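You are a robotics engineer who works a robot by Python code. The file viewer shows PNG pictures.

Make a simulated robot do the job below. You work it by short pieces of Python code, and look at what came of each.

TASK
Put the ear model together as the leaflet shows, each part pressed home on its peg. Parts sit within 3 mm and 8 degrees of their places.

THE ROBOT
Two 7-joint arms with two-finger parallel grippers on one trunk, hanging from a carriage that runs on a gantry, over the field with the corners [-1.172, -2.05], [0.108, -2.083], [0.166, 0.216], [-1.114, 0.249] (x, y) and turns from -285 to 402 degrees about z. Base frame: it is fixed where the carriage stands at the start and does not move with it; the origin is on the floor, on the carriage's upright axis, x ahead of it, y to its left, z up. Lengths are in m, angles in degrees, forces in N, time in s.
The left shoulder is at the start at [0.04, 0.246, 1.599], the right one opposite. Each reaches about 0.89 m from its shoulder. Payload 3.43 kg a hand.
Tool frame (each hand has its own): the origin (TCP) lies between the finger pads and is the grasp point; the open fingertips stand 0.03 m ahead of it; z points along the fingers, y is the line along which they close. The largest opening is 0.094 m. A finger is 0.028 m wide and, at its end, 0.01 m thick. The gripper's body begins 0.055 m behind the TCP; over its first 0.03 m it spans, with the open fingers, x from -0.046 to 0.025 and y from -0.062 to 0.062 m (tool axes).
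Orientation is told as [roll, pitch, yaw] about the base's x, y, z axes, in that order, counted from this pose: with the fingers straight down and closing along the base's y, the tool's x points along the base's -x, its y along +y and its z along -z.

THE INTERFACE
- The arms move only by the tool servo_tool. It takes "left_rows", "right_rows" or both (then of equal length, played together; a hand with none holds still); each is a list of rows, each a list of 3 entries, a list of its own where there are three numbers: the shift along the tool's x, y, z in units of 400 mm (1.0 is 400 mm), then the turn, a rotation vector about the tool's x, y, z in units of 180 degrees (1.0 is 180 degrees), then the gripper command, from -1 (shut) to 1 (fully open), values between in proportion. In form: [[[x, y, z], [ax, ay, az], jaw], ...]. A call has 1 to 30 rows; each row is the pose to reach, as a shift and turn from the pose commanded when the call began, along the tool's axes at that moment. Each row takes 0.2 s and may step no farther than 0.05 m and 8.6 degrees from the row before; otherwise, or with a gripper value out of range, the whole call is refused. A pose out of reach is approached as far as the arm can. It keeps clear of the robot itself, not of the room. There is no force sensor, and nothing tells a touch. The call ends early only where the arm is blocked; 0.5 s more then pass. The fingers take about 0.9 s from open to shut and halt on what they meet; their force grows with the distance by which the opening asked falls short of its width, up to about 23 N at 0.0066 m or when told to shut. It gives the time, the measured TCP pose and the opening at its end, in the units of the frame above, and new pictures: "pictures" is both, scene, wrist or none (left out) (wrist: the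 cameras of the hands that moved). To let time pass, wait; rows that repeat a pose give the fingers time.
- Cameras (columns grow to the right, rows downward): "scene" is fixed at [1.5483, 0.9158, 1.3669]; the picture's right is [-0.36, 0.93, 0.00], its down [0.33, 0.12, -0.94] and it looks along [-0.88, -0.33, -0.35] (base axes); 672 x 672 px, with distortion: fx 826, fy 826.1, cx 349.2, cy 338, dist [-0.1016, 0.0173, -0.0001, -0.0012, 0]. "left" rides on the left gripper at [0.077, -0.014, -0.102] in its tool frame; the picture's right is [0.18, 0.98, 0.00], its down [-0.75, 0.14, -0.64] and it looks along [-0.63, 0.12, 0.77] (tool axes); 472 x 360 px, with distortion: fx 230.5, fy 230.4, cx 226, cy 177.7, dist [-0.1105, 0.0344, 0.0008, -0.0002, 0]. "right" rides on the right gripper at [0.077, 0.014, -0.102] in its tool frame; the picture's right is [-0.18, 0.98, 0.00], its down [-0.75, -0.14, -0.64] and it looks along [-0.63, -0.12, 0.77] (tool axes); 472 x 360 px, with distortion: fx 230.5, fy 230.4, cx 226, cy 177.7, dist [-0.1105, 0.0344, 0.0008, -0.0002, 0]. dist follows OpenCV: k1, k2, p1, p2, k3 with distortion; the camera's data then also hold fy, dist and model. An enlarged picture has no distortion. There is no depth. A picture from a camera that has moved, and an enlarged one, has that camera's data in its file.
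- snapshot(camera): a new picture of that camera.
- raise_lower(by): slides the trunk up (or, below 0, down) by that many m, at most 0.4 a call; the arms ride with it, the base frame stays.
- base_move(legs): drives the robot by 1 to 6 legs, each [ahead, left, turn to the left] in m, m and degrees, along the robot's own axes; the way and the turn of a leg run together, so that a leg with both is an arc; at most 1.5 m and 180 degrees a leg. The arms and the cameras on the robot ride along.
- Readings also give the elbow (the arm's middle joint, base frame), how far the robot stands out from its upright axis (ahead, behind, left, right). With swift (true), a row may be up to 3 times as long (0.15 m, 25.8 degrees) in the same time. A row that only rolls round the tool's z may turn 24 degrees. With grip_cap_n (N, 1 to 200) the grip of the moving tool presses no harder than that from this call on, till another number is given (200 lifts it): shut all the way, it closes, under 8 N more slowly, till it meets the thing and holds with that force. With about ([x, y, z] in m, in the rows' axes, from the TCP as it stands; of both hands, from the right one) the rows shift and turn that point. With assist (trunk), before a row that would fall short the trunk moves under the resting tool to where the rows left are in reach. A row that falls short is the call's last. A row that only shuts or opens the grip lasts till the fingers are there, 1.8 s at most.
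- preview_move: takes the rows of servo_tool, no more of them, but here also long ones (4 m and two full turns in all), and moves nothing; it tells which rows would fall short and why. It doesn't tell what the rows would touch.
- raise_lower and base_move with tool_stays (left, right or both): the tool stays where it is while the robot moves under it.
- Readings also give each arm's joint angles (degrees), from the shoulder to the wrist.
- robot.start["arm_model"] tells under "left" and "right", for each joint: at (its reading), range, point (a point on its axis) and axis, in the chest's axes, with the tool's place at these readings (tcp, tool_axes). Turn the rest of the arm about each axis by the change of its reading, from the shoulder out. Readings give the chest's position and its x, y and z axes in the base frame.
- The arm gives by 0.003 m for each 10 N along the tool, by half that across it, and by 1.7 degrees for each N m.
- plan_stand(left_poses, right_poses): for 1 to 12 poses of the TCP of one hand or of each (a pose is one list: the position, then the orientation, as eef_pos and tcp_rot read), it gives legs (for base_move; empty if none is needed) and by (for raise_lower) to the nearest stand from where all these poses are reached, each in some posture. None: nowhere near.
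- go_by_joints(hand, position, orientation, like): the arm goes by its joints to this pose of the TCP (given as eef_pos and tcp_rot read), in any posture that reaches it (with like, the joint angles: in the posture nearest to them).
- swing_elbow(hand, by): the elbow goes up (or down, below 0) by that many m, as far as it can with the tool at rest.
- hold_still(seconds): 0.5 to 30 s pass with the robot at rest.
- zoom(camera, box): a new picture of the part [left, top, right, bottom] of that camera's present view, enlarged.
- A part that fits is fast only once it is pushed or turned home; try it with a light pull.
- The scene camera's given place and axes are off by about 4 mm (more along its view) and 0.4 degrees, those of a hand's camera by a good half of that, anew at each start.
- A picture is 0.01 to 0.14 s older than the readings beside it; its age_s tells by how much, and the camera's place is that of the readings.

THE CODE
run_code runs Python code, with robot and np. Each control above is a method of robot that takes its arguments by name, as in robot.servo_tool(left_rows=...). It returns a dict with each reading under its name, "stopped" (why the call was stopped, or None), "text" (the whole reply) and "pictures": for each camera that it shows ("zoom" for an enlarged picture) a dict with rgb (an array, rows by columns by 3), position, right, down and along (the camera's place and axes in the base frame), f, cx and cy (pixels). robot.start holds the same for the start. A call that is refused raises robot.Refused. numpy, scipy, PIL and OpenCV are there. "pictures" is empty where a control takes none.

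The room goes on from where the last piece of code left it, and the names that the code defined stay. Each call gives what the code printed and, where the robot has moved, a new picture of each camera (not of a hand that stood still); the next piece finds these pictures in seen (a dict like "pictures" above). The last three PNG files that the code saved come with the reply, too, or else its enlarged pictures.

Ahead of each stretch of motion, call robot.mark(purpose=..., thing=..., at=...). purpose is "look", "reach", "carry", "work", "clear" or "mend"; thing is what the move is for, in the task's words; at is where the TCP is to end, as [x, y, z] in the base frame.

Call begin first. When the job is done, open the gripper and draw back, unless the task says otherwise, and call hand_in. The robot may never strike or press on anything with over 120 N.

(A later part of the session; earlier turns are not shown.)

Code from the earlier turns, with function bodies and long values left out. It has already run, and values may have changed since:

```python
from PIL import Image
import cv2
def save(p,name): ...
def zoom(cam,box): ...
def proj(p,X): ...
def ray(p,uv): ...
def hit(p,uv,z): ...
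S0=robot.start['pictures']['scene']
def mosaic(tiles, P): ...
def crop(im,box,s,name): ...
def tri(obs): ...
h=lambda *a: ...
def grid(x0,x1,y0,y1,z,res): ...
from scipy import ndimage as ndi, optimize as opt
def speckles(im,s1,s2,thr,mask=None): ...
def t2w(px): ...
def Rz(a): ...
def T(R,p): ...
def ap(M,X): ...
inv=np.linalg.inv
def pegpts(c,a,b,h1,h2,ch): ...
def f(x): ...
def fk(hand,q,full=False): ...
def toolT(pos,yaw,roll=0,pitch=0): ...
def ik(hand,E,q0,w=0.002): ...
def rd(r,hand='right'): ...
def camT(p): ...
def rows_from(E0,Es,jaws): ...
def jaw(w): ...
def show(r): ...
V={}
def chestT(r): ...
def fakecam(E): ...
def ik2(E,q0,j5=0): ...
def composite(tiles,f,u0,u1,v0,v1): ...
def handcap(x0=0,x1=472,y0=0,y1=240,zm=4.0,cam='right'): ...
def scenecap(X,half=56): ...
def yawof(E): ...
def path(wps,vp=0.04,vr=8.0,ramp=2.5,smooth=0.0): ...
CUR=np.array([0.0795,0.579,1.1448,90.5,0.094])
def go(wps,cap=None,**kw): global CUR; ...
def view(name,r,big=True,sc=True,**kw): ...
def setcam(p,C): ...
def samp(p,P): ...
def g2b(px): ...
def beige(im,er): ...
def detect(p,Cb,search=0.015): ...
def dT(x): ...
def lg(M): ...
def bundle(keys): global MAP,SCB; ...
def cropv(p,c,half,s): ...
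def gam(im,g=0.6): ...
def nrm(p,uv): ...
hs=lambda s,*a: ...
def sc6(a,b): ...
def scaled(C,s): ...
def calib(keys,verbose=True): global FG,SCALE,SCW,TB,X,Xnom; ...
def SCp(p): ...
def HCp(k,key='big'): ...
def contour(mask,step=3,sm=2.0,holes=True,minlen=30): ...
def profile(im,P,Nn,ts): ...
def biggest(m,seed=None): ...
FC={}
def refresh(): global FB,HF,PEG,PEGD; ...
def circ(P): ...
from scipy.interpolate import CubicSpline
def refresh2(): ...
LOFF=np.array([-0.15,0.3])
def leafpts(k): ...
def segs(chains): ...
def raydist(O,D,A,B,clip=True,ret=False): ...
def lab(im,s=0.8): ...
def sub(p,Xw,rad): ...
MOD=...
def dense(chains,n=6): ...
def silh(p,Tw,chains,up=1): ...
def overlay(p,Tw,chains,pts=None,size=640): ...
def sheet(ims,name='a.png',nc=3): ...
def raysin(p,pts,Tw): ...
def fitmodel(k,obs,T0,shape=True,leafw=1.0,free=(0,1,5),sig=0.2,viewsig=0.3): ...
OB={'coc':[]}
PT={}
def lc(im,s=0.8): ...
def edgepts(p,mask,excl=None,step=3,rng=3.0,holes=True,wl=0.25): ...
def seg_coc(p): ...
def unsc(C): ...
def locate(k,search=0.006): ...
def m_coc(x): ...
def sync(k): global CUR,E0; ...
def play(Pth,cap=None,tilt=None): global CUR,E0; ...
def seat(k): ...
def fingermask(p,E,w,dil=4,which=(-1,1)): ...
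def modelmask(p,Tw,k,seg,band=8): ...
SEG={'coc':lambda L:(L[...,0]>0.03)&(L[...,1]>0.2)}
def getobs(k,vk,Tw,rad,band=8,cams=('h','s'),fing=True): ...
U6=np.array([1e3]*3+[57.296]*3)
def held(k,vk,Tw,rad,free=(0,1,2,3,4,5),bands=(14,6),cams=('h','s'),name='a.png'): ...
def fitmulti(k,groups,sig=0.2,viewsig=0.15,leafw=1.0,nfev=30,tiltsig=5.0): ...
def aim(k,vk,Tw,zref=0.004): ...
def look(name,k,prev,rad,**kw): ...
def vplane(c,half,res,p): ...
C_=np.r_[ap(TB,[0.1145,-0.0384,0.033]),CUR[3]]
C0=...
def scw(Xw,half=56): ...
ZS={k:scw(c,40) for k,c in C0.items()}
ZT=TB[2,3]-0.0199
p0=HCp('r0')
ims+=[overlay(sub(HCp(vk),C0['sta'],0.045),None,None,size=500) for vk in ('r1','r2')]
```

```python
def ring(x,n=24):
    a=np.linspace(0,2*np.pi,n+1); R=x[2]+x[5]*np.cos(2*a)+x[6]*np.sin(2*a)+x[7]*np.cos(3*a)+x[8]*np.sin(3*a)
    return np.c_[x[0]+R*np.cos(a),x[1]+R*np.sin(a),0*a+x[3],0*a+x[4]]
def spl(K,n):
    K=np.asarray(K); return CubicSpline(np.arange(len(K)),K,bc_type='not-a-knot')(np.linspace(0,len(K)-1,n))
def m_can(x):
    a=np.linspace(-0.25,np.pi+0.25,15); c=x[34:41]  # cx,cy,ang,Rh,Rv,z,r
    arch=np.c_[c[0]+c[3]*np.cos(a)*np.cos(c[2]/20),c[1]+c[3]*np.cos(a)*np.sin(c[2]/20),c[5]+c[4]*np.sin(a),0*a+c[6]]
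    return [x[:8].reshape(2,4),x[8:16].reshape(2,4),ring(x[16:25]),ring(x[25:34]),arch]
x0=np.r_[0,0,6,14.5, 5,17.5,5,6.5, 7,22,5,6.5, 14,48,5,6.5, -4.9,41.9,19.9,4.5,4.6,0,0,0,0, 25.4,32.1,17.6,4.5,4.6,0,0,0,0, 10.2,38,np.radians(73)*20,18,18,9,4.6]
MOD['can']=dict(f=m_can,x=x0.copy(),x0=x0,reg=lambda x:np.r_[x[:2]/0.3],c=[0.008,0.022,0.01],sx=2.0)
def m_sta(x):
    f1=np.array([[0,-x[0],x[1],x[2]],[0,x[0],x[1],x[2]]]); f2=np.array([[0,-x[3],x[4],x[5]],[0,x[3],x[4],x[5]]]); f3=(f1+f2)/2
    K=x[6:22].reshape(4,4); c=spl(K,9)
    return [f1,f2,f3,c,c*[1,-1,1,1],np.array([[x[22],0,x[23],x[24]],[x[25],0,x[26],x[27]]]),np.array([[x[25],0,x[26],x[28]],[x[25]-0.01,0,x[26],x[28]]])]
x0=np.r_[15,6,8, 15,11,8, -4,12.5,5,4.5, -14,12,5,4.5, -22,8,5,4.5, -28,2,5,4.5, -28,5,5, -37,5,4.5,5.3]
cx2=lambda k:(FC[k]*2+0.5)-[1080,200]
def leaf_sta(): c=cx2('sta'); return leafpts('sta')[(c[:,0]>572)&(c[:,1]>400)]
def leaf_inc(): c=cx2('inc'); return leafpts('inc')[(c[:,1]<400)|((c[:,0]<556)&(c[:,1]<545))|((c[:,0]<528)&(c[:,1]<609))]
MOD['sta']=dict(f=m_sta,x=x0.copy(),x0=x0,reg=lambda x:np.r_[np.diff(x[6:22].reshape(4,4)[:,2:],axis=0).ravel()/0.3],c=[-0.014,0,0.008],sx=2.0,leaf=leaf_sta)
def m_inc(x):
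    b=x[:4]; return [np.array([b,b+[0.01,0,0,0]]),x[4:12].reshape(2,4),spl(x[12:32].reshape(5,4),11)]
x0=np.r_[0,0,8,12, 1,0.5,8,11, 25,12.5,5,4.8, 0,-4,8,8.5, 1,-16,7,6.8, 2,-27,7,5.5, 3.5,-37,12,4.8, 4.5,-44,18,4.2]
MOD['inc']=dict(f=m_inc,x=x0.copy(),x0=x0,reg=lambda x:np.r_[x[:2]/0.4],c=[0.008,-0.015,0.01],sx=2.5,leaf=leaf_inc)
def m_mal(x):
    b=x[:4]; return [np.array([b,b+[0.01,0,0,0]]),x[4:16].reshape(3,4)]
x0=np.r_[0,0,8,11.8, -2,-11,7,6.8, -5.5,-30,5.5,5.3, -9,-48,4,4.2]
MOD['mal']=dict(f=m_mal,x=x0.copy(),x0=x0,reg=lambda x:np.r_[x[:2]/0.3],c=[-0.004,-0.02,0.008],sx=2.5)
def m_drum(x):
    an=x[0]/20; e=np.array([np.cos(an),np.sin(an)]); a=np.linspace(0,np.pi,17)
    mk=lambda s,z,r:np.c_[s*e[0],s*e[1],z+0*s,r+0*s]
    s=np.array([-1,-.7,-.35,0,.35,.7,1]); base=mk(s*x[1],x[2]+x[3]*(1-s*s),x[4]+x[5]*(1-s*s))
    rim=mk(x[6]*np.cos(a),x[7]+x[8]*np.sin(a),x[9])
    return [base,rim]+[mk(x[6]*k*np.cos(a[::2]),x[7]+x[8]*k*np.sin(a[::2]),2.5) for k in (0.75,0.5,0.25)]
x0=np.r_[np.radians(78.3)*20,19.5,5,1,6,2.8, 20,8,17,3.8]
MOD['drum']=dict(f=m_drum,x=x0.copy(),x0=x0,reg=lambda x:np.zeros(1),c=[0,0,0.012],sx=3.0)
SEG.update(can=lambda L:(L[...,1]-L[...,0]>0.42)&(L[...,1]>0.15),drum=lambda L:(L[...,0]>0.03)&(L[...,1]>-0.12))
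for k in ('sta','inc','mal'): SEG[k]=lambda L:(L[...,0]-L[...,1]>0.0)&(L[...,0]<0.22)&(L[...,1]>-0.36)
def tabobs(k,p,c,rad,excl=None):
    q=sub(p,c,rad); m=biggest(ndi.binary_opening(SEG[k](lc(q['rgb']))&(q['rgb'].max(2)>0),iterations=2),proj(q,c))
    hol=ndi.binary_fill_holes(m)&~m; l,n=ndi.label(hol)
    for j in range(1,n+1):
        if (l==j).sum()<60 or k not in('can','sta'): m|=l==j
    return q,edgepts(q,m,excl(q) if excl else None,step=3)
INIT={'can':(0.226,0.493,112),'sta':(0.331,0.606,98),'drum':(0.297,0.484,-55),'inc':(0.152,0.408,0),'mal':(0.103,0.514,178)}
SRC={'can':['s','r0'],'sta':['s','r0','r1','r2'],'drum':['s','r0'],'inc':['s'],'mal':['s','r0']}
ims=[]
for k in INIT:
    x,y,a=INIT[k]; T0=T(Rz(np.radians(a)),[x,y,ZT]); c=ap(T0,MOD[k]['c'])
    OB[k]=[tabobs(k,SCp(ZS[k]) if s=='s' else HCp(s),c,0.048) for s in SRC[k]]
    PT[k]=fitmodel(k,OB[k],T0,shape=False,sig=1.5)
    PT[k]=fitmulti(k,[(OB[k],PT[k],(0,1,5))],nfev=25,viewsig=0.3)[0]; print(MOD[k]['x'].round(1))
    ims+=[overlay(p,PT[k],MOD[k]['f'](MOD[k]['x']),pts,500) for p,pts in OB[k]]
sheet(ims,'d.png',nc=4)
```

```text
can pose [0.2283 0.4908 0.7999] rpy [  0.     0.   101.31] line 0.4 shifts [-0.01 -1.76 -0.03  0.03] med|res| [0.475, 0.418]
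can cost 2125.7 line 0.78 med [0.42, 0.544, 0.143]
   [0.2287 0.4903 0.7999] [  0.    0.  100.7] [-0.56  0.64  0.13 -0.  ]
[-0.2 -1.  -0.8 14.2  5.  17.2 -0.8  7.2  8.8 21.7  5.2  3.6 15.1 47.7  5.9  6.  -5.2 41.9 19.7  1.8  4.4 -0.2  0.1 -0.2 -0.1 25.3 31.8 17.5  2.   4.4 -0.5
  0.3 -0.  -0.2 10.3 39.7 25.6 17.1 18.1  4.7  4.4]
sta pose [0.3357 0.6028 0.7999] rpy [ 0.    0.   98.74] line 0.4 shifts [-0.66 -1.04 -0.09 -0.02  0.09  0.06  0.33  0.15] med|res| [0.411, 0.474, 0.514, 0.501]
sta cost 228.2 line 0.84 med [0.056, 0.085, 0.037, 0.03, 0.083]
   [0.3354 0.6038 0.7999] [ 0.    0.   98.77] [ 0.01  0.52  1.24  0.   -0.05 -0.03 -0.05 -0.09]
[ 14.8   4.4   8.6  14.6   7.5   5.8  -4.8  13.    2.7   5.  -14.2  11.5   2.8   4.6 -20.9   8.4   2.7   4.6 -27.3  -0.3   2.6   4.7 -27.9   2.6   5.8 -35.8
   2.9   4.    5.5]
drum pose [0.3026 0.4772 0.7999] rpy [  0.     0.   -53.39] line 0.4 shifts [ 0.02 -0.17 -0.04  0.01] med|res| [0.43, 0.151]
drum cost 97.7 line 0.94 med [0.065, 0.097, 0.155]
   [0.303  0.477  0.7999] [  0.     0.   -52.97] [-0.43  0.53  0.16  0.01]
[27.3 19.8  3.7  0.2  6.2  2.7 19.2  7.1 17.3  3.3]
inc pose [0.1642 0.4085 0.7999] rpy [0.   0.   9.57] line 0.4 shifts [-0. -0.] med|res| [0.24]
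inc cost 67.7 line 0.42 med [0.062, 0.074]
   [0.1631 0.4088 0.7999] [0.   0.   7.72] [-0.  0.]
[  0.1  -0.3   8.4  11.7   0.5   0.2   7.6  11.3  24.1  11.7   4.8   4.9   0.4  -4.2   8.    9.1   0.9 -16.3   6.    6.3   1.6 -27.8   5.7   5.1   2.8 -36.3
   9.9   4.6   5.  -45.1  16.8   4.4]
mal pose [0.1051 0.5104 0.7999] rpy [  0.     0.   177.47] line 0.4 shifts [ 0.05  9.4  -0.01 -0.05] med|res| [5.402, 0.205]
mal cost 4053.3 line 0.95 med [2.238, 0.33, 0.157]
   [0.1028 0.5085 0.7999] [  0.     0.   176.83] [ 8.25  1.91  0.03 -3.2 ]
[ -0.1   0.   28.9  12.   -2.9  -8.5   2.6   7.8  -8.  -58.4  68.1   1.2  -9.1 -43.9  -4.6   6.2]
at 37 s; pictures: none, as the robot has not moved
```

View /workdir/runs/start0/d.png

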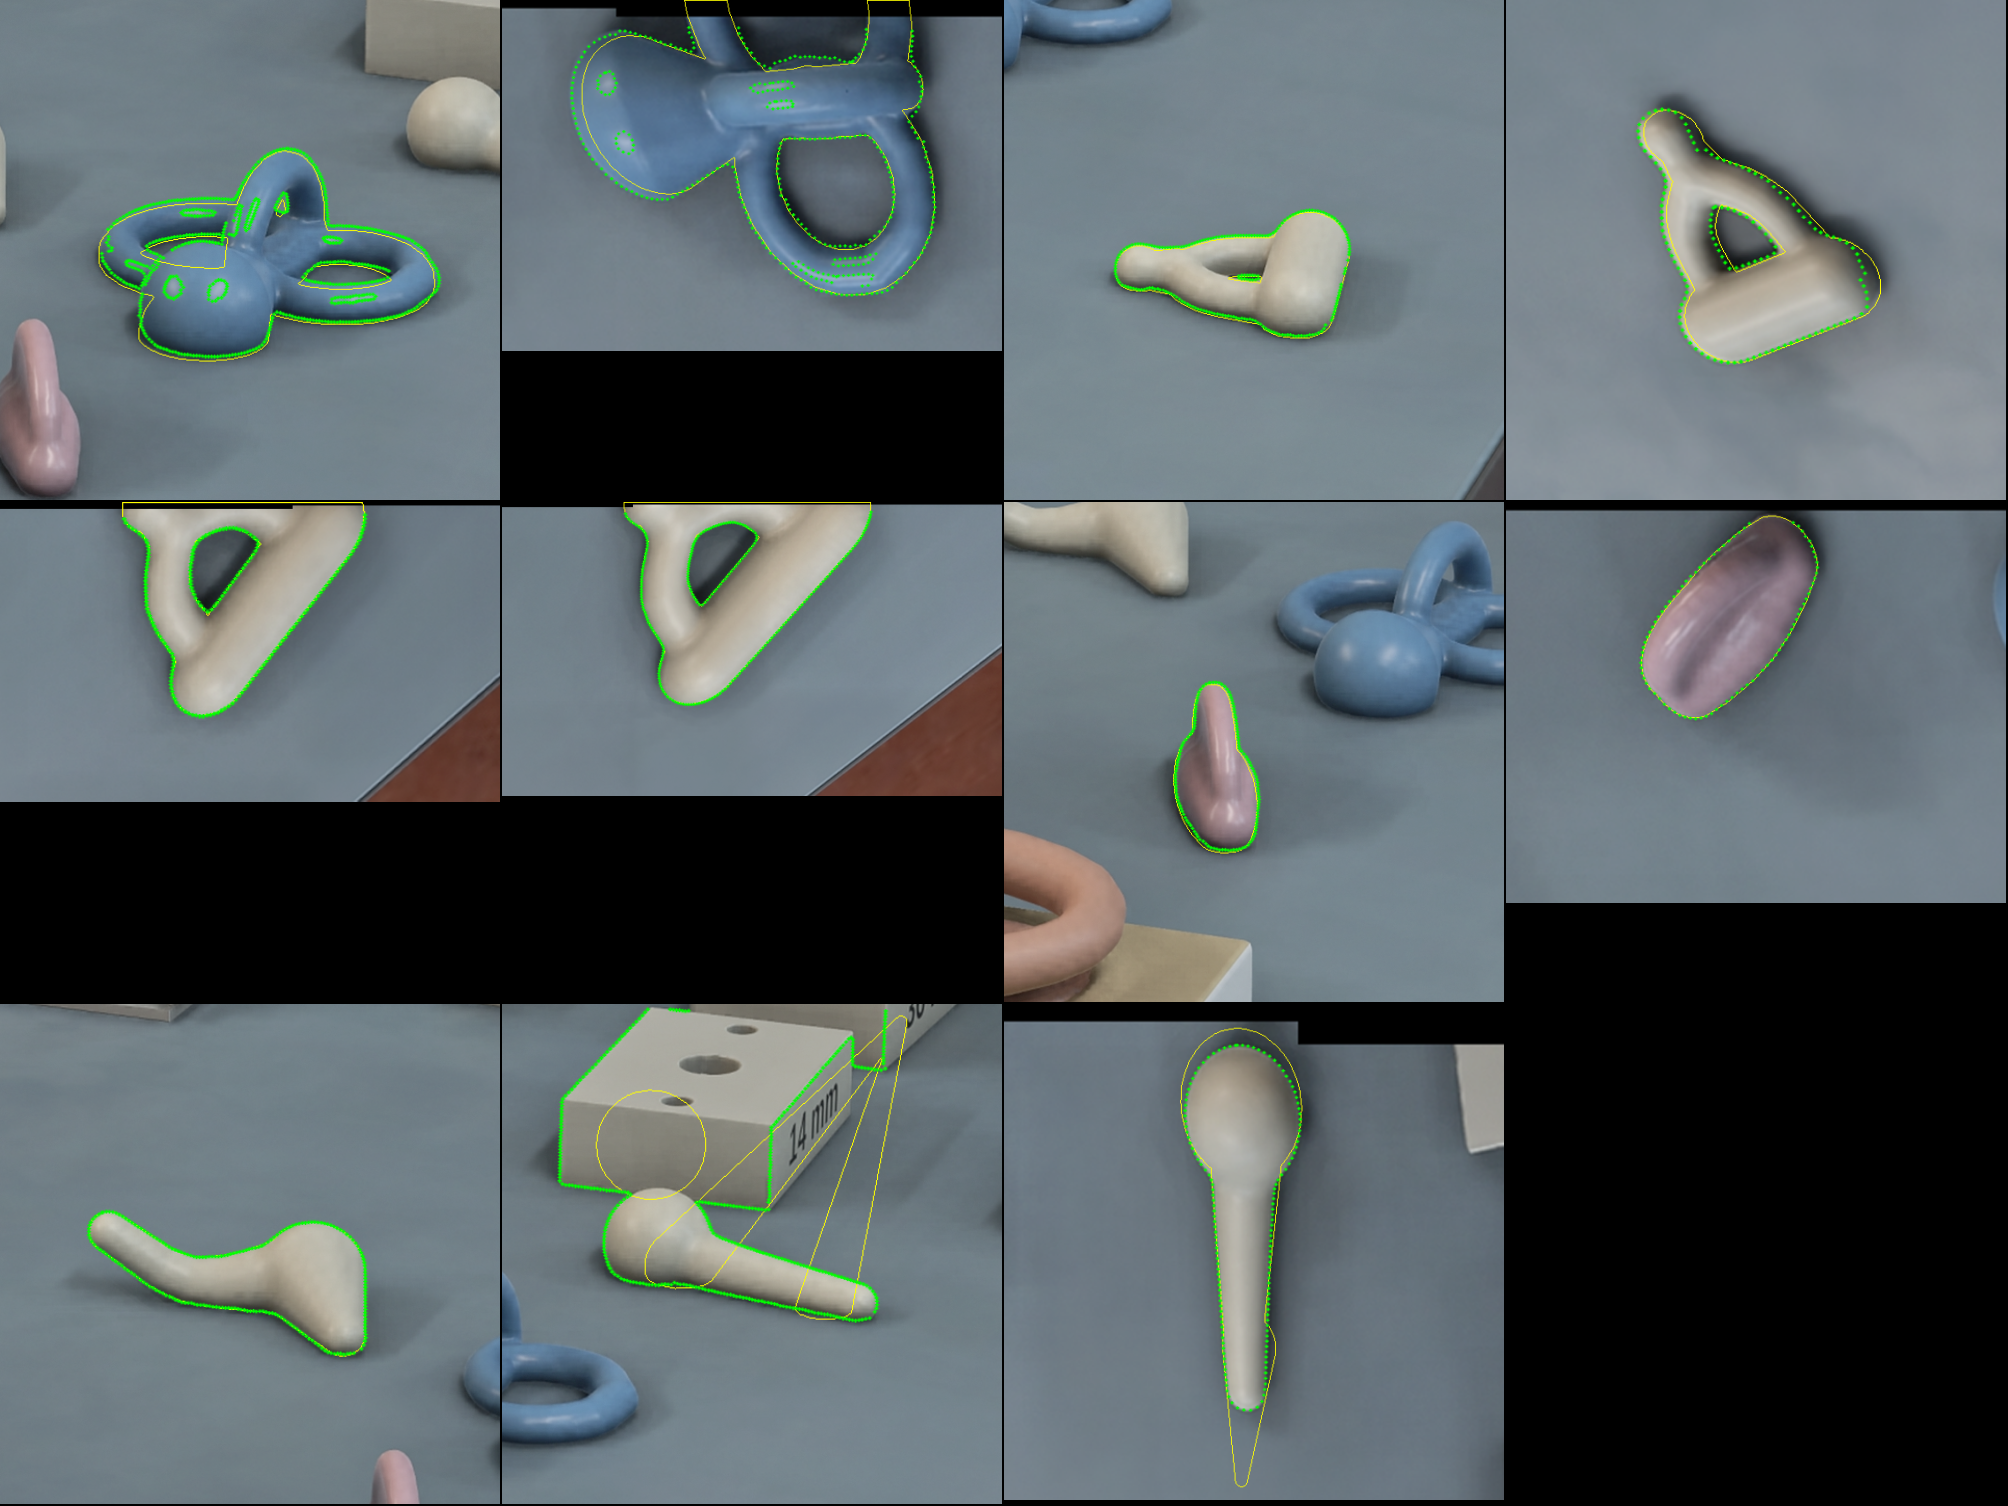

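```python
SEG['can']=lambda L:(L[...,1]-L[...,0]>0.36)&(L[...,1]>0.13)
def tabobs(k,p,c,rad,Tw=None,tol=2.5):
    q=sub(p,c,rad); L=lc(q['rgb']); m=biggest(ndi.binary_opening(SEG[k](L)&(q['rgb'].max(2)>0),iterations=2),proj(q,c))
    hol=ndi.binary_fill_holes(m)&~m; l,n=ndi.label(hol); ml=np.median(L[...,2][m])
    for j in range(1,n+1):
        if (l==j).sum()<40 or k not in('can','sta') or np.median(L[...,2][l==j])>ml+0.05: m|=l==j
    pts=edgepts(q,m,None,step=3)
    if Tw is not None:
        A,B=segs(MOD[k]['f'](MOD[k]['x'])); pts=pts[abs(raydist(*raysin(q,pts,Tw),A,B))<tol]
    return q,pts
ims=[]
for k,T0 in (('can',T(Rz(np.radians(101)),[0.2283,0.4908,ZT])),('mal',T(Rz(np.radians(177.4)),[0.1051,0.5104,ZT]))):
    MOD[k]['x']=MOD[k]['x0'].copy(); c=ap(T0,MOD[k]['c']); PT[k]=T0
    for tol in (3.0,1.0):
        OB[k]=[tabobs(k,SCp(ZS[k]) if s=='s' else HCp(s),c,0.048,PT[k],tol) for s in SRC[k]]
        PT[k]=fitmulti(k,[(OB[k],PT[k],(0,1,5))],nfev=15,viewsig=0.6)[0]
    print(MOD[k]['x'].round(1))
    ims+=[overlay(p,PT[k],MOD[k]['f'](MOD[k]['x']),pts,600) for p,pts in OB[k]]
sheet(ims,'d.png',nc=2)
```

```text
can cost 365.2 line 1.01 med [0.082, 0.165, 0.138]
   [0.2283 0.4902 0.7999] [  0.     0.   100.58] [-0.4   0.51  0.35  0.1 ]
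can cost 387.3 line 1.03 med [0.085, 0.145, 0.138]
   [0.2284 0.4903 0.7999] [  0.     0.   100.58] [-0.29  0.56  0.3   0.18]
[-0.1 -0.8  5.6 14.6  4.8 17.  -2.1  7.4  6.6 22.1  4.7  6.1 14.8 47.7  4.6  6.5 -5.2 41.9 19.7  2.1  4.7 -0.2  0.1 -0.1 -0.  25.3 31.7 17.5  2.2  4.7 -0.5
  0.3 -0.  -0.2  9.8 38.4 25.5 18.6 17.   5.8  4.5]
mal cost 152.1 line 0.88 med [0.057, 0.023, 0.072]
   [0.1048 0.511  0.7999] [  0.     0.   176.58] [-0.24  0.67  0.17  0.05]
mal cost 51.7 line 0.88 med [0.043, 0.028, 0.072]
   [0.1048 0.511  0.7999] [  0.     0.   176.59] [-0.28  0.67  0.2   0.04]
[ -0.1  -0.1   6.3  12.1  -1.8  -8.1   3.9   6.9  -5.6 -28.8   3.    5.6  -8.9 -49.    2.4   4.5]
at 37 s; pictures: d.png
```

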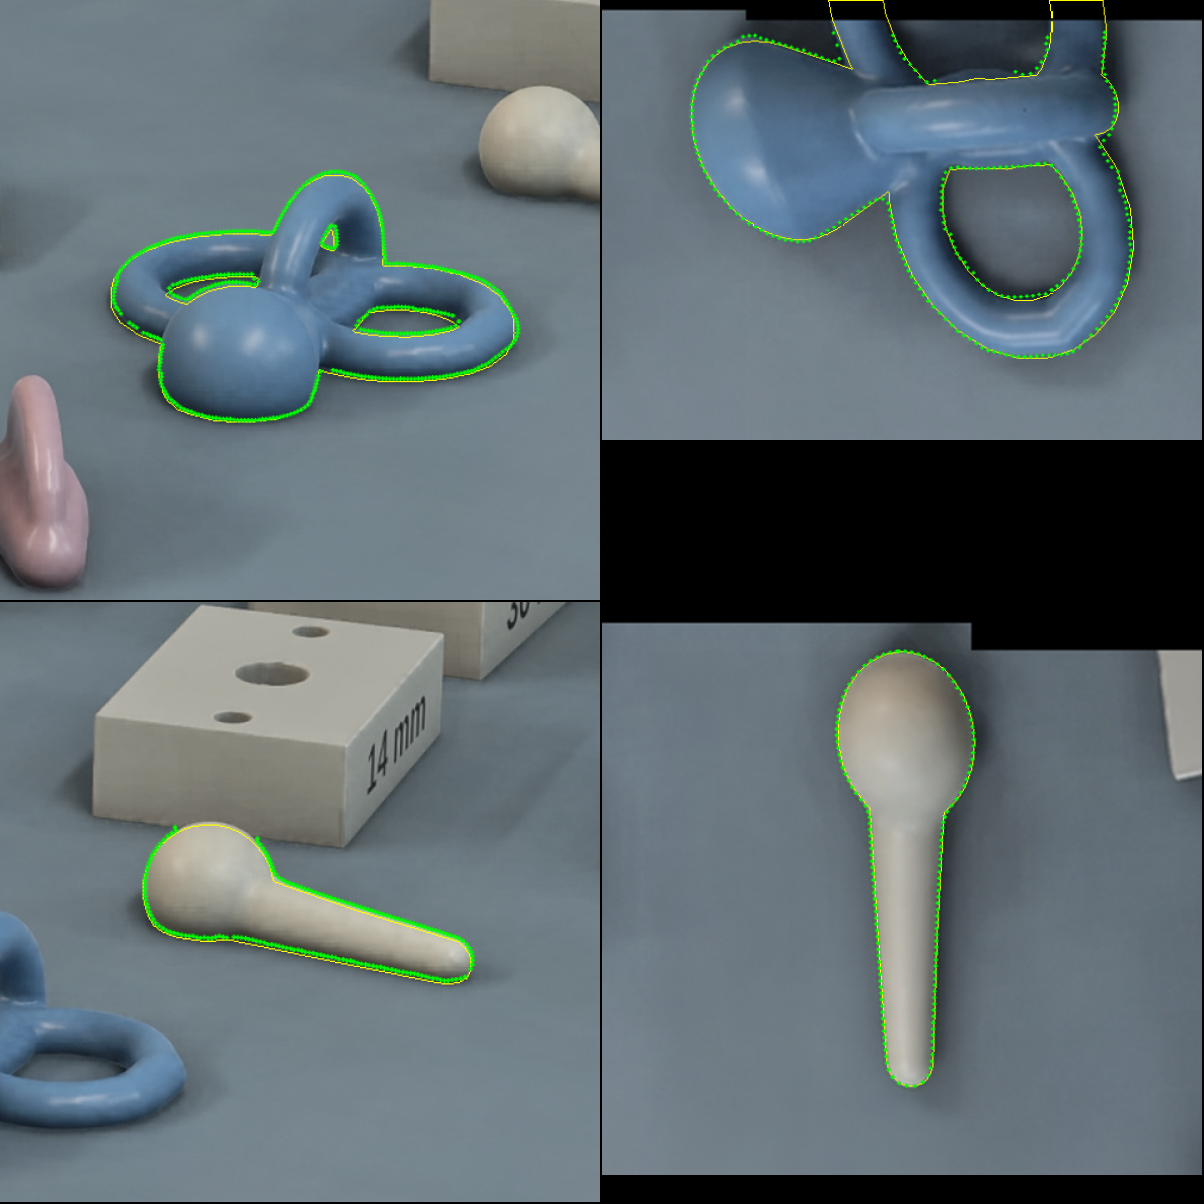

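```python
def sph(k,n=8): return dense(MOD[k]['f'](MOD[k]['x']),n)
def fa2b(px): return cv2.perspectiveTransform(np.array([px],float),HF)[0]-LOFF
def chain_fa(pts):
    a=np.array(pts,float); return np.c_[fa2b(a[:,:2]),a[:,2]*0.55,a[:,2]]
FIX=dense([chain_fa([(1152,360,4),(1240,358,4.5),(1315,343,6.5)]),chain_fa([(1260,370,4),(1234,414,4)]),chain_fa([(721,524,5.8),(917,665,10)]),
  chain_fa([(280,305,7),(400,288,7),(528,281,6)]),chain_fa([(260,475,7),(370,452,7),(513,482,6)])],20)
ORDER=['coc','can','sta','drum','inc','mal']
def obstacles(k):
    o=[FIX.copy()]; i=ORDER.index(k)
    for j in ORDER[:i]: o.append(sph(j)+np.r_[PEG[j],0,0])
    for j in ORDER[i+1:]: o.append(np.array([[PEG[j][0]+a,PEG[j][1]+b,z,1.0] for a in(-1.5,1.5) for b in(-3.5,0,3.5) for z in(1,3,5,6)]))
    return np.vstack(o)-np.r_[PEG[k],0,0]
def evalg(S,O,phi,t0,zt,op=1.7,lift=0):
    n=np.array([np.cos(np.radians(phi)),np.sin(np.radians(phi))]); t=np.array([-n[1],n[0]])
    sn,st=S[:,:2]@n,S[:,:2]@t; dt=np.maximum(abs(st-t0)-14,0); dz=np.maximum(zt-S[:,2],0); q=S[:,3]**2-dt**2-dz**2; ok=q>0
    if not ok.any(): return None
    rr=np.sqrt(np.maximum(q,0)); hi=np.where(ok,sn+rr,-1e9); lo=np.where(ok,sn-rr,1e9); i,j=hi.argmax(),lo.argmin()
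    cp=[np.array([v,np.clip(st[a],t0-14,t0+14),max(S[a,2],zt)]) for v,a in((hi[i],i),(lo[j],j))]
    nm=[(c-[sn[a],st[a],S[a,2]])/S[a,3] for c,a in zip(cp,(i,j))]; d=cp[0]-cp[1]; d/=np.linalg.norm(d)
    ang=max(np.degrees(np.arccos(np.clip(nm[0]@d,-1,1))),np.degrees(np.arccos(np.clip(-nm[1]@d,-1,1))))
    on,ot=O[:,:2]@n,O[:,:2]@t; cl=[]
    for a,b in((hi[i],hi[i]+10.8+op),(lo[j]-10.8-op,lo[j])):
        dd=np.sqrt(np.maximum(np.maximum(a-on,on-b),0)**2+np.maximum(abs(ot-t0)-14,0)**2+np.maximum(zt+lift-O[:,2],0)**2)-O[:,3]; cl.append(dd.min())
    return dict(phi=phi,t0=t0,zt=zt,w=round(hi[i]-lo[j],1),mid=round((hi[i]+lo[j])/2,1),ang=round(ang,1),cl=np.round(cl,1),edge=[round(14-abs(st[a]-t0),1) for a in(i,j)],ct=[round(c[1],1) for c in cp],cz=[round(c[2],1) for c in cp])
for k,zt in (('sta',1.2),('inc',2.5),('mal',1.0)):
    S,O=sph(k),obstacles(k); res=[evalg(S,O,p,t,zt) for p in range(0,180,3) for t in np.arange(-50,50,1.0)]
    res=[r for r in res if r and r['w']<85 and r['ang']<14 and r['cl'].min()>-0.5]
    best={}
    for r in res:
        sc=min(r['cl'].min(),3)+min(min(r['edge']),3)*0.7-r['ang']*0.15
        key=(r['phi']//9,int(r['t0']//12))
        if key not in best or sc>best[key][0]: best[key]=(sc,r)
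    print(k)
    for sc,r in sorted(best.values(),key=lambda a:-a[0])[:8]: print('  ',round(sc,1),{a:(b if not isinstance(b,list) else [float(c) for c in b]) if not isinstance(b,np.floating) else float(b) for a,b in r.items()})
```

```text
sta
   5.1 {'phi': 90, 't0': 44.0, 'zt': 1.2, 'w': 10.9, 'mid': -0.0, 'ang': 0.0, 'cl': array([22.6, 12.6]), 'edge': [5.8, 5.8], 'ct': [35.8, 35.8], 'cz': [2.9, 2.9]}
   5.1 {'phi': 84, 't0': 46.0, 'zt': 1.2, 'w': 10.9, 'mid': -3.7, 'ang': 0.1, 'cl': array([20.3, 14.8]), 'edge': [3.6, 3.6], 'ct': [35.6, 35.6], 'cz': [2.9, 2.9]}
   4.7 {'phi': 99, 't0': 47.0, 'zt': 1.2, 'w': 10.9, 'mid': 5.6, 'ang': 0.1, 'cl': array([23.6,  8.9]), 'edge': [2.4, 2.4], 'ct': [35.4, 35.4], 'cz': [2.9, 2.9]}
   4.5 {'phi': 159, 't0': 16.0, 'zt': 1.2, 'w': 52.9, 'mid': 12.5, 'ang': 1.9, 'cl': array([19.3,  2.7]), 'edge': [10.8, 11.8], 'ct': [12.8, 13.8], 'cz': [2.9, 4.4]}
   4.5 {'phi': 156, 't0': 24.0, 'zt': 1.2, 'w': 52.9, 'mid': 11.8, 'ang': 2.0, 'cl': array([13.4,  2.7]), 'edge': [4.6, 3.5], 'ct': [14.6, 13.5], 'cz': [2.9, 4.4]}
   4.5 {'phi': 78, 't0': 47.0, 'zt': 1.2, 'w': 10.9, 'mid': -7.5, 'ang': 0.1, 'cl': array([18.2, 16.6]), 'edge': [2.1, 2.1], 'ct': [35.1, 35.1], 'cz': [2.9, 2.9]}
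   4.3 {'phi': 90, 't0': 48.0, 'zt': 1.2, 'w': 10.9, 'mid': -0.0, 'ang': 0.0, 'cl': array([21.7, 12.6]), 'edge': [1.8, 1.8], 'ct': [35.8, 35.8], 'cz': [2.9, 2.9]}
   4.2 {'phi': 87, 't0': 48.0, 'zt': 1.2, 'w': 10.9, 'mid': -1.9, 'ang': 0.1, 'cl': array([20.5, 13.8]), 'edge': [1.8, 1.8], 'ct': [35.8, 35.8], 'cz': [2.9, 2.9]}
inc
   -3.1 {'phi': 129, 't0': -16.0, 'zt': 2.5, 'w': 23.0, 'mid': -0.3, 'ang': 10.3, 'cl': array([18.7, -0.1]), 'edge': [-2.1, -2.1], 'ct': [-2.0, -2.0], 'cz': [8.4, 8.4]}
mal
   3.8 {'phi': 87, 't0': 0.0, 'zt': 1.0, 'w': 65.9, 'mid': -21.0, 'ang': 6.4, 'cl': array([2.7, 3.6]), 'edge': [13.9, 7.7], 'ct': [0.1, 6.3], 'cz': [6.3, 2.4]}
   3.8 {'phi': 90, 't0': -1.0, 'zt': 1.0, 'w': 65.5, 'mid': -20.8, 'ang': 8.4, 'cl': array([3. , 7.3]), 'edge': [12.9, 4.1], 'ct': [0.1, 8.9], 'cz': [6.3, 2.4]}
   3.8 {'phi': 90, 't0': 0.0, 'zt': 1.0, 'w': 65.5, 'mid': -20.8, 'ang': 8.4, 'cl': array([3.7, 6.4]), 'edge': [13.9, 5.1], 'ct': [0.1, 8.9], 'cz': [6.3, 2.4]}
   3.1 {'phi': 87, 't0': -1.0, 'zt': 1.0, 'w': 65.9, 'mid': -21.0, 'ang': 6.4, 'cl': array([2. , 4.6]), 'edge': [12.9, 6.7], 'ct': [0.1, 6.3], 'cz': [6.3, 2.4]}
   0.7 {'phi': 33, 't0': 14.0, 'zt': 1.0, 'w': 24.2, 'mid': -0.1, 'ang': 0.0, 'cl': array([0.7, 1.1]), 'edge': [-0.0, -0.0], 'ct': [0.0, 0.0], 'cz': [6.3, 6.3]}
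   0.4 {'phi': 36, 't0': 13.0, 'zt': 1.0, 'w': 24.2, 'mid': -0.1, 'ang': 0.0, 'cl': array([ 0.9, -0.3]), 'edge': [1.0, 1.0], 'ct': [-0.0, 0.0], 'cz': [6.3, 6.3]}
   0.4 {'phi': 96, 't0': 12.0, 'zt': 1.0, 'w': 64.3, 'mid': -20.2, 'ang': 12.6, 'cl': array([15.2,  0.8]), 'edge': [2.1, 12.0], 'ct': [0.1, 14.0], 'cz': [6.3, 2.4]}
at 37 s; pictures: none, as the robot has not moved
```

```python
def pyaw(Tw): return np.degrees(np.arctan2(Tw[1,0],Tw[0,0]))
GR={'can':(np.array([8.6,34.6,42.5])/1000,73.05)}
def grasp(k,Tw): return np.r_[ap(Tw,GR[k][0]),pyaw(Tw)+GR[k][1]]
sync('c9'); g=grasp('can',PT['can']); print(g)
robot.mark(purpose='clear',thing='cochlea',at=[CUR[0],CUR[1],0.90])
st=np.r_[CUR[:4],0.064]
Pth=path([st,np.r_[st[:2],0.885,st[3],0.064],(0.64,0.42,0.92,102,0.06),(0.40,0.47,0.925,140,0.045),(g[0]+0.015,g[1],0.91,g[3]-3,0.04),(g[0],g[1],0.895,g[3],0.04),(g[0],g[1],0.88,g[3],0.04)])
print(len(Pth))
r=play(np.vstack([st,Pth[:3]]),cap=200) if False else None
robot.mark(purpose='reach',thing='semicircular canals',at=g[:3].tolist())
r=play(np.vstack([st,Pth]),cap=200)
v=view('k1',r); locate('k1'); Image.fromarray(v['big']['rgb']).save('a.png')
```

```text
[  0.1928   0.4924   0.8424 173.6327]
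18
{'stopped': None, 'time': 40.8, 'right_eef_pos': [0.1944, 0.4932, 0.8786], 'right_tcp_rot': [-0.2, 0.1, 173.4], 'right_gripper_width': 0.0404, 'right_joint angles': [44.5, 15.3, -101.4, 79.3, -55.6, -38.2, 63.5], 'right_elbow': [0.4561, 0.4616, 1.2762], 'chest position': [0.153, 0.194, 1.5192]}
["right joints allow a turn about the tool's z of: [270.0, -270.0]"]
k1 speckles None
at 41 s; pictures: scene, right
```

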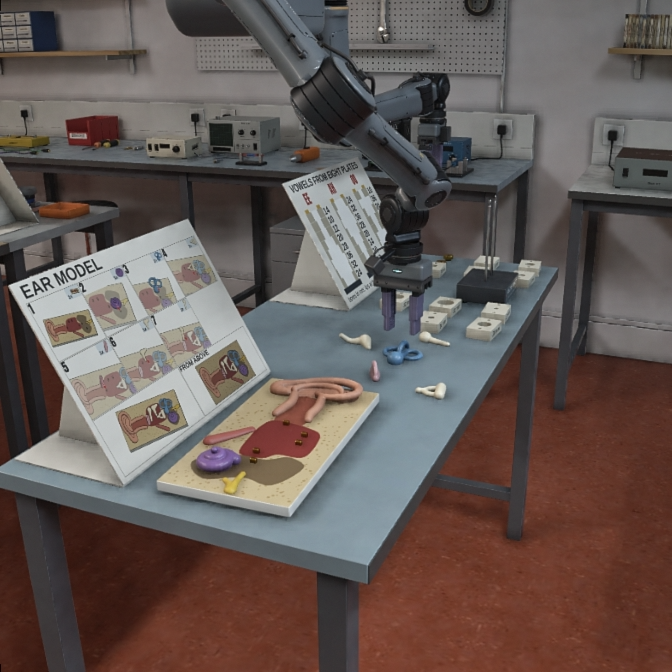

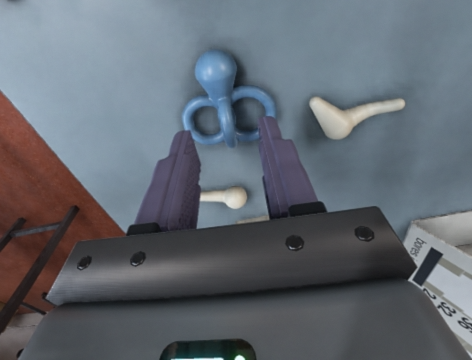

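```python
def fuse(k):
    v=V[k]; Ec=v['cam']@inv(Xnom); v['Et']=Ec@dT(lg(inv(Ec)@v['E'])*0.35); return v['Et']
fuse('k1'); print(V['k1']['Et'][:3,3],yawof(V['k1']['Et']),(V['k1']['Et'][:3,3]-CUR[:3])*1000)
def dropfing(o,vk): 
    q,pts=o; m=fingermask(q,V[vk]['Et'],V[vk]['w'],6); return q,pts[~m[pts[:,1].round().astype(int),pts[:,0].round().astype(int)]]
ims=[]
k='can'; c=ap(PT[k],MOD[k]['c'])
OB[k]=OB[k][:2]+[dropfing(tabobs(k,HCp('k1'),c,0.05,PT[k],2.5),'k1')]
PT[k]=fitmulti(k,[(OB[k],PT[k],(0,1,5))],nfev=15,viewsig=0.6)[0]; print(MOD[k]['x'].round(1))
ims+=[overlay(p,PT[k],MOD[k]['f'](MOD[k]['x']),pts,600) for p,pts in OB[k][::2]]
k='inc'; c=ap(PT[k],MOD[k]['c'])
OB[k]=OB[k][:1]+[dropfing(tabobs(k,HCp('k1'),c,0.05),'k1')]
PT[k]=fitmulti(k,[(OB[k],PT[k],(0,1,5))],nfev=25,viewsig=0.6)[0]; print(MOD[k]['x'].round(1))
ims+=[overlay(p,PT[k],MOD[k]['f'](MOD[k]['x']),pts,600) for p,pts in OB[k]]
sheet(ims,'d.png',nc=2)
```

```text
[0.1949 0.4922 0.8805] 173.44182361287042 [ 2.0772 -0.1635  0.4881]
can cost 566.7 line 1.02 med [0.083, 0.142, 0.157, 0.144]
   [0.2286 0.4903 0.7999] [  0.     0.   100.68] [-0.37  0.59  0.11  0.18 -0.05 -0.87]
[-0.1 -0.8  5.6 14.6  4.9 17.4 -0.8  7.3  6.5 22.2  4.1  6.1 14.8 47.7  4.5  6.5 -5.2 41.9 19.7  2.1  4.7 -0.2  0.1 -0.1 -0.  25.3 31.7 17.5  2.3  4.7 -0.4
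  0.3 -0.1 -0.2  9.9 38.1 25.4 18.8 18.   5.1  4.5]
inc cost 128.7 line 0.57 med [0.075, 0.06, 0.066]
   [0.1622 0.4084 0.7999] [0.   0.   7.59] [ 0.02 -1.52 -0.02 -0.43]
[ -0.1  -0.2   9.7  11.7   1.4   0.6   9.3  11.2  24.1  11.7   6.2   5.    0.4  -4.7   9.2   9.1   0.9 -16.1   7.2   6.5   1.6 -27.3   6.9   5.2   2.8 -35.8
  10.9   4.7   4.7 -45.   17.9   4.3]
at 41 s; pictures: d.png
```

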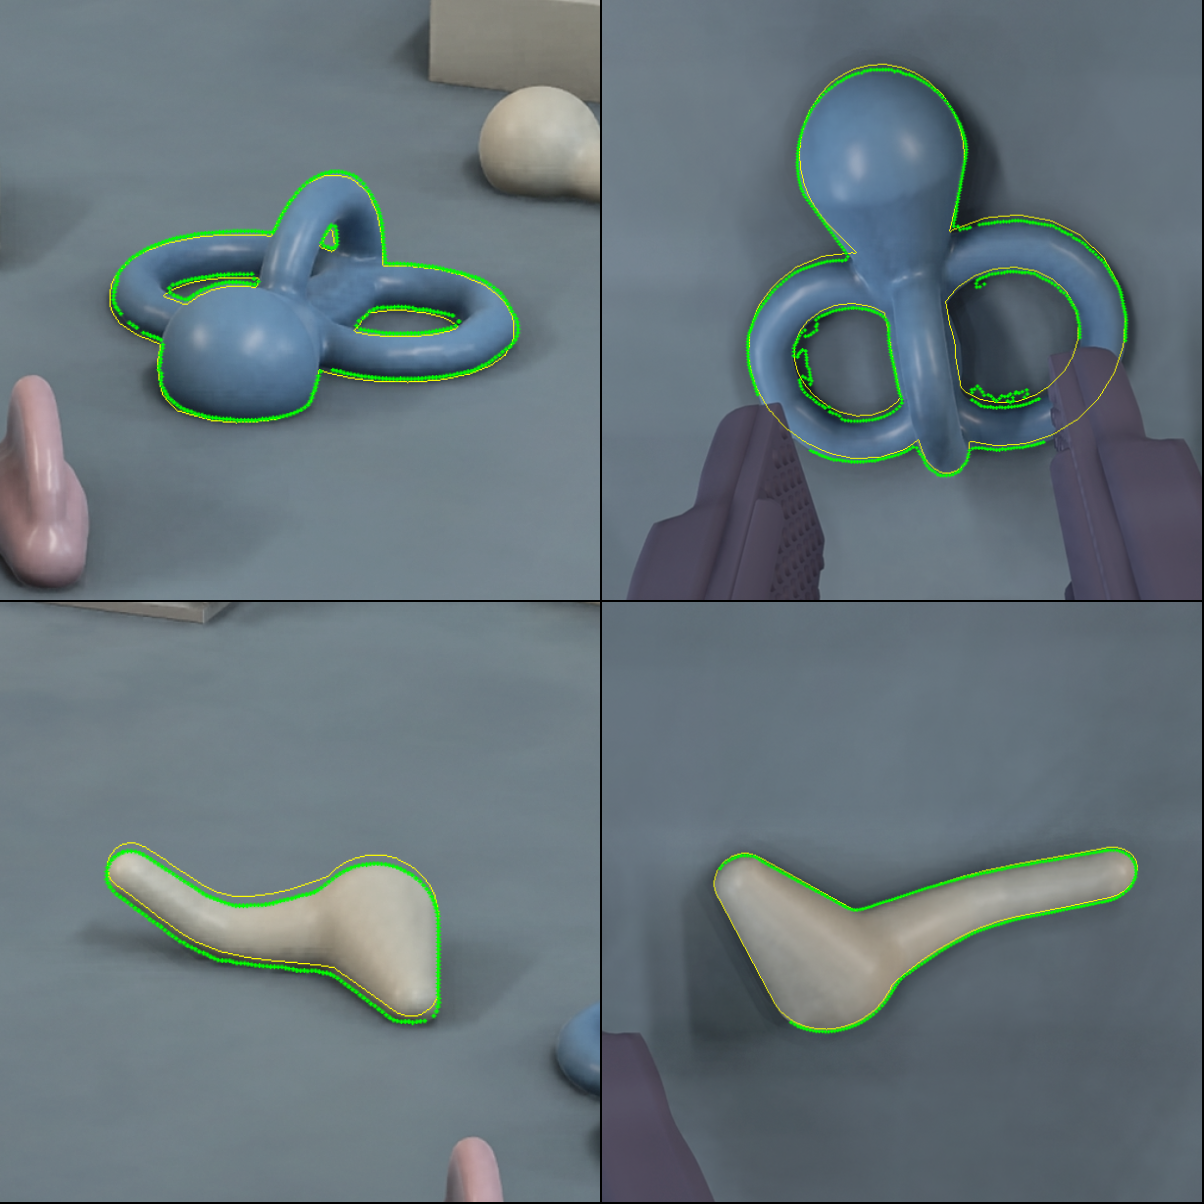

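```python
sync('k1'); g=grasp('can',PT['can'])
robot.mark(purpose='reach',thing='semicircular canals',at=g[:3].tolist())
Pth=path([CUR,np.r_[g,0.026]],vp=0.02,ramp=2); r=play(np.vstack([Pth,np.r_[g,0.0]]))
G=inv(toolT(g[:3],g[3]))@PT['can']
if 0.005<r['right_gripper_width']<0.013:
    h_=grasp('can',seat('can')); h_[2]+=0.010
    robot.mark(purpose='carry',thing='semicircular canals',at=h_[:3].tolist())
    r=go([(g[0]+0.003,g[1],0.875,g[3]-2,0),(0.29,0.49,0.92,155,0),(0.50,0.48,0.925,110,0),(h_[0]-0.015,h_[1],0.912,h_[3]+3,0),(h_[0],h_[1],0.895,h_[3],0),(*h_,0)])
    Tw=look('k2','can',G,0.052)
```

```text
{'stopped': None, 'time': 42.9, 'right_eef_pos': [0.1928, 0.4942, 0.841], 'right_tcp_rot': [-0.1, 0.1, 173.5], 'right_gripper_width': 0.0079, 'right_joint angles': [42.9, 12.0, -104.8, 70.5, -48.8, -34.8, 58.6], 'right_elbow': [0.4366, 0.4604, 1.2633], 'chest position': [0.153, 0.194, 1.5188]}
["right joints allow a turn about the tool's z of: [260.0, -260.0]"]
{'stopped': None, 'time': 47.0, 'right_eef_pos': [0.69, 0.473, 0.8703], 'right_tcp_rot': [-0.3, 0.1, 74.1], 'right_gripper_width': 0.0079, 'right_joint angles': [30.8, 66.9, -88.3, 73.2, -32.7, -5.9, 109.3], 'right_elbow': [0.6977, 0.3231, 1.3792], 'chest position': [0.1524, 0.1941, 1.5178]}
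["right joints allow a turn about the tool's z of: [70.0, -300.0]"]
k2 speckles (45, 0.051)
tool vs cmd mm [ 0.14  1.54 -0.56] rpy [-0.3   0.1  74.01]
can pose [0.6829 0.4392 0.8302] rpy [-0.55 -0.14  1.97] line 0.4 shifts [0.   0.01 0.02 1.26] med|res| [0.282, 0.156]
can pose [0.6829 0.4395 0.8304] rpy [-0.38 -0.12  1.88] line 0.4 shifts [-0.02 -0.01  0.13  0.96] med|res| [0.164, 0.14]
off seat mm/deg [ 0.87  2.15 10.73 -0.38 -0.12  0.7 ]
at 47 s; pictures: scene, right, a.png
```

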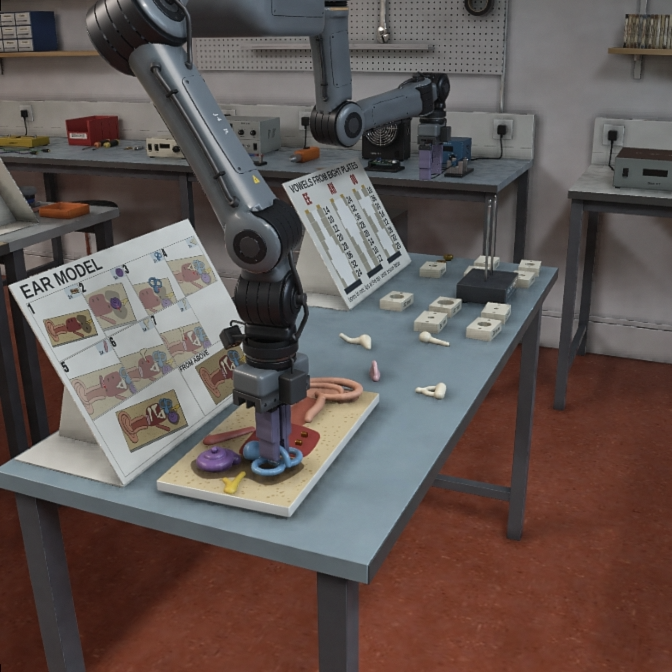

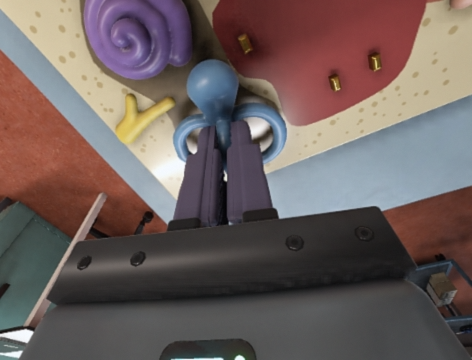

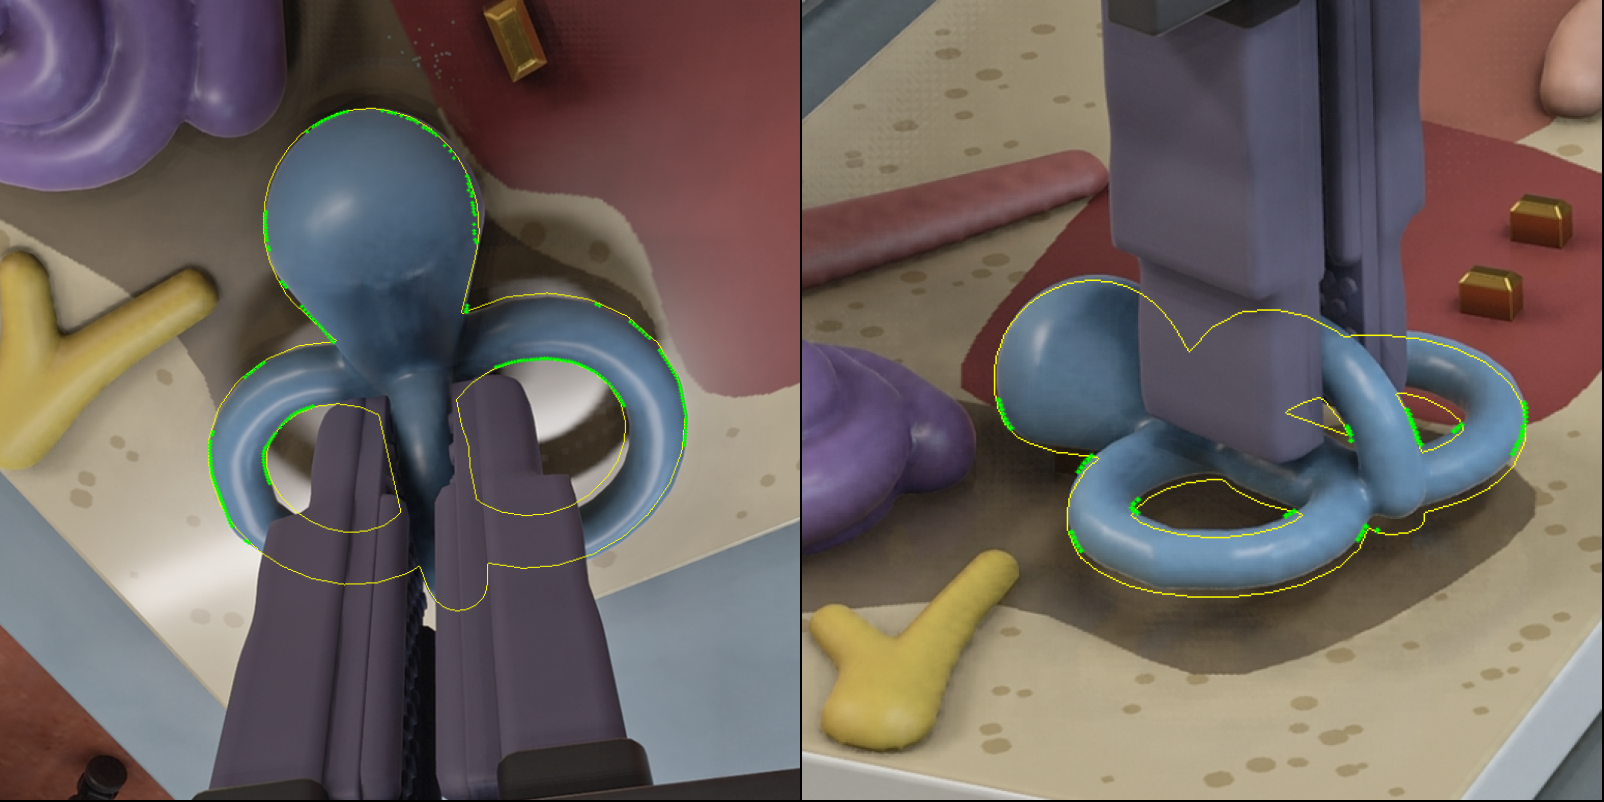

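```python
POL={'can':[-1,1,0.0],'coc':[-0.3,1,0.0],'drum':[-1,0.6,0.3],'sta':[-1,0.5,0.5],'inc':[-1,0.5,0.5],'mal':[-1,0.5,0.5]}
def rapid(k,q,Tw,band,excl=None,pol=None,thr=0.012,step=3,wl=0.3):
    s=silh(q,Tw,MOD[k]['f'](MOD[k]['x'])); s=s|(ndi.binary_fill_holes(s)&~s&~ndi.binary_opening(~s,iterations=2))
    P,Nn=contour(s,step); ts=np.arange(-band-1.5,band+1.51,0.25); F=lc(q['rgb'],0.8)*[1,1,wl]
    tg=np.c_[-Nn[:,1],Nn[:,0]]; pr=sum(profile(F,P+tg*a,Nn,ts) for a in(-1.5,0,1.5))/3; gr=-np.gradient(pr,axis=1)*4
    g=np.linalg.norm(gr,axis=2)
    if pol is not None:
        pv=np.array(pol,float); pv/=np.linalg.norm(pv); g=g*np.clip((gr@pv)/(g+1e-9)+0.5,0,1)
    gw=g*np.exp(-0.5*(ts/band)**2); j=gw.argmax(1); gm=g[np.arange(len(j)),j]
    w=np.clip(g-0.6*gm[:,None],0,None)*(abs(np.arange(len(ts))[None]-j[:,None])<8); o=(w*ts).sum(1)/(w.sum(1)+1e-9); Q=P+Nn*o[:,None]
    bad=ndi.binary_dilation(q['rgb'].max(2)==0,iterations=6); bad[:5]=bad[-5:]=True; bad[:,:5]=bad[:,-5:]=True
    if excl is not None: bad|=excl
    ix=lambda Q:(np.clip(Q[:,1].round().astype(int),0,bad.shape[0]-1),np.clip(Q[:,0].round().astype(int),0,bad.shape[1]-1))
    return Q[~bad[ix(Q)]&~bad[ix(P)]&(abs(o)<band)&(gm>thr)]
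def occl(k,q,Tw):
    m=np.zeros(q['rgb'].shape[:2],bool)
    for j in ORDER[:ORDER.index(k)]:
        if (ap(seat(j),MOD[j].get('c',[0,0,.01]))-ap(Tw,MOD[k].get('c',[0,0,.01])))@q['along']<0 and q['f']>3000: m|=silh(q,seat(j),MOD[j]['f'](MOD[j]['x']))
    return ndi.binary_dilation(m,iterations=3)
def getobs(k,vk,Tw,rad,band=8,cams=('h','s'),fing=True):
    v=V[vk]; o=[]
    for c in cams:
        p=HCp(vk) if c=='h' else SCp(v['sc']); q=sub(p,ap(Tw,MOD[k].get('c',[0,0,0.01])),rad)
        o.append((q,rapid(k,q,Tw,band,fingermask(q,v['Et'],v['w'])|occl(k,q,Tw),POL[k])))
    return o
def held(k,vk,Tw,rad,free=(0,1,2,3,4,5),bands=(14,7,4),cams=('h','s'),name='a.png'):
    for b in bands:
        o=getobs(k,vk,Tw,rad,b,cams); Tw=fitmodel(k,o,Tw,shape=False,free=free,viewsig=0.04)
    print('off seat mm/deg',(lg(inv(seat(k))@Tw)*U6).round(2))
    sheet([overlay(p,Tw,MOD[k]['f'](MOD[k]['x']),pts,800) for p,pts in o],name); V[vk]['obs']=o; V[vk]['part']=Tw
    return Tw
Tw=held('can','k2',V['k2']['part'],0.052)
```

```text
can pose [0.6823 0.4395 0.831 ] rpy [ 0.39 -0.09  1.45] line 0.4 shifts [-0. -0.  0.  0.] med|res| [0.116, 0.049]
can pose [0.6823 0.4395 0.831 ] rpy [ 0.39 -0.1   1.45] line 0.4 shifts [-0.   -0.    0.01  0.  ] med|res| [0.112, 0.048]
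can pose [0.6823 0.4395 0.8311] rpy [ 0.31 -0.1   1.44] line 0.4 shifts [-0. -0.  0.  0.] med|res| [0.11, 0.05]
off seat mm/deg [ 0.35  2.25 11.38  0.31 -0.09  0.27]
at 47 s; pictures: a.png
```

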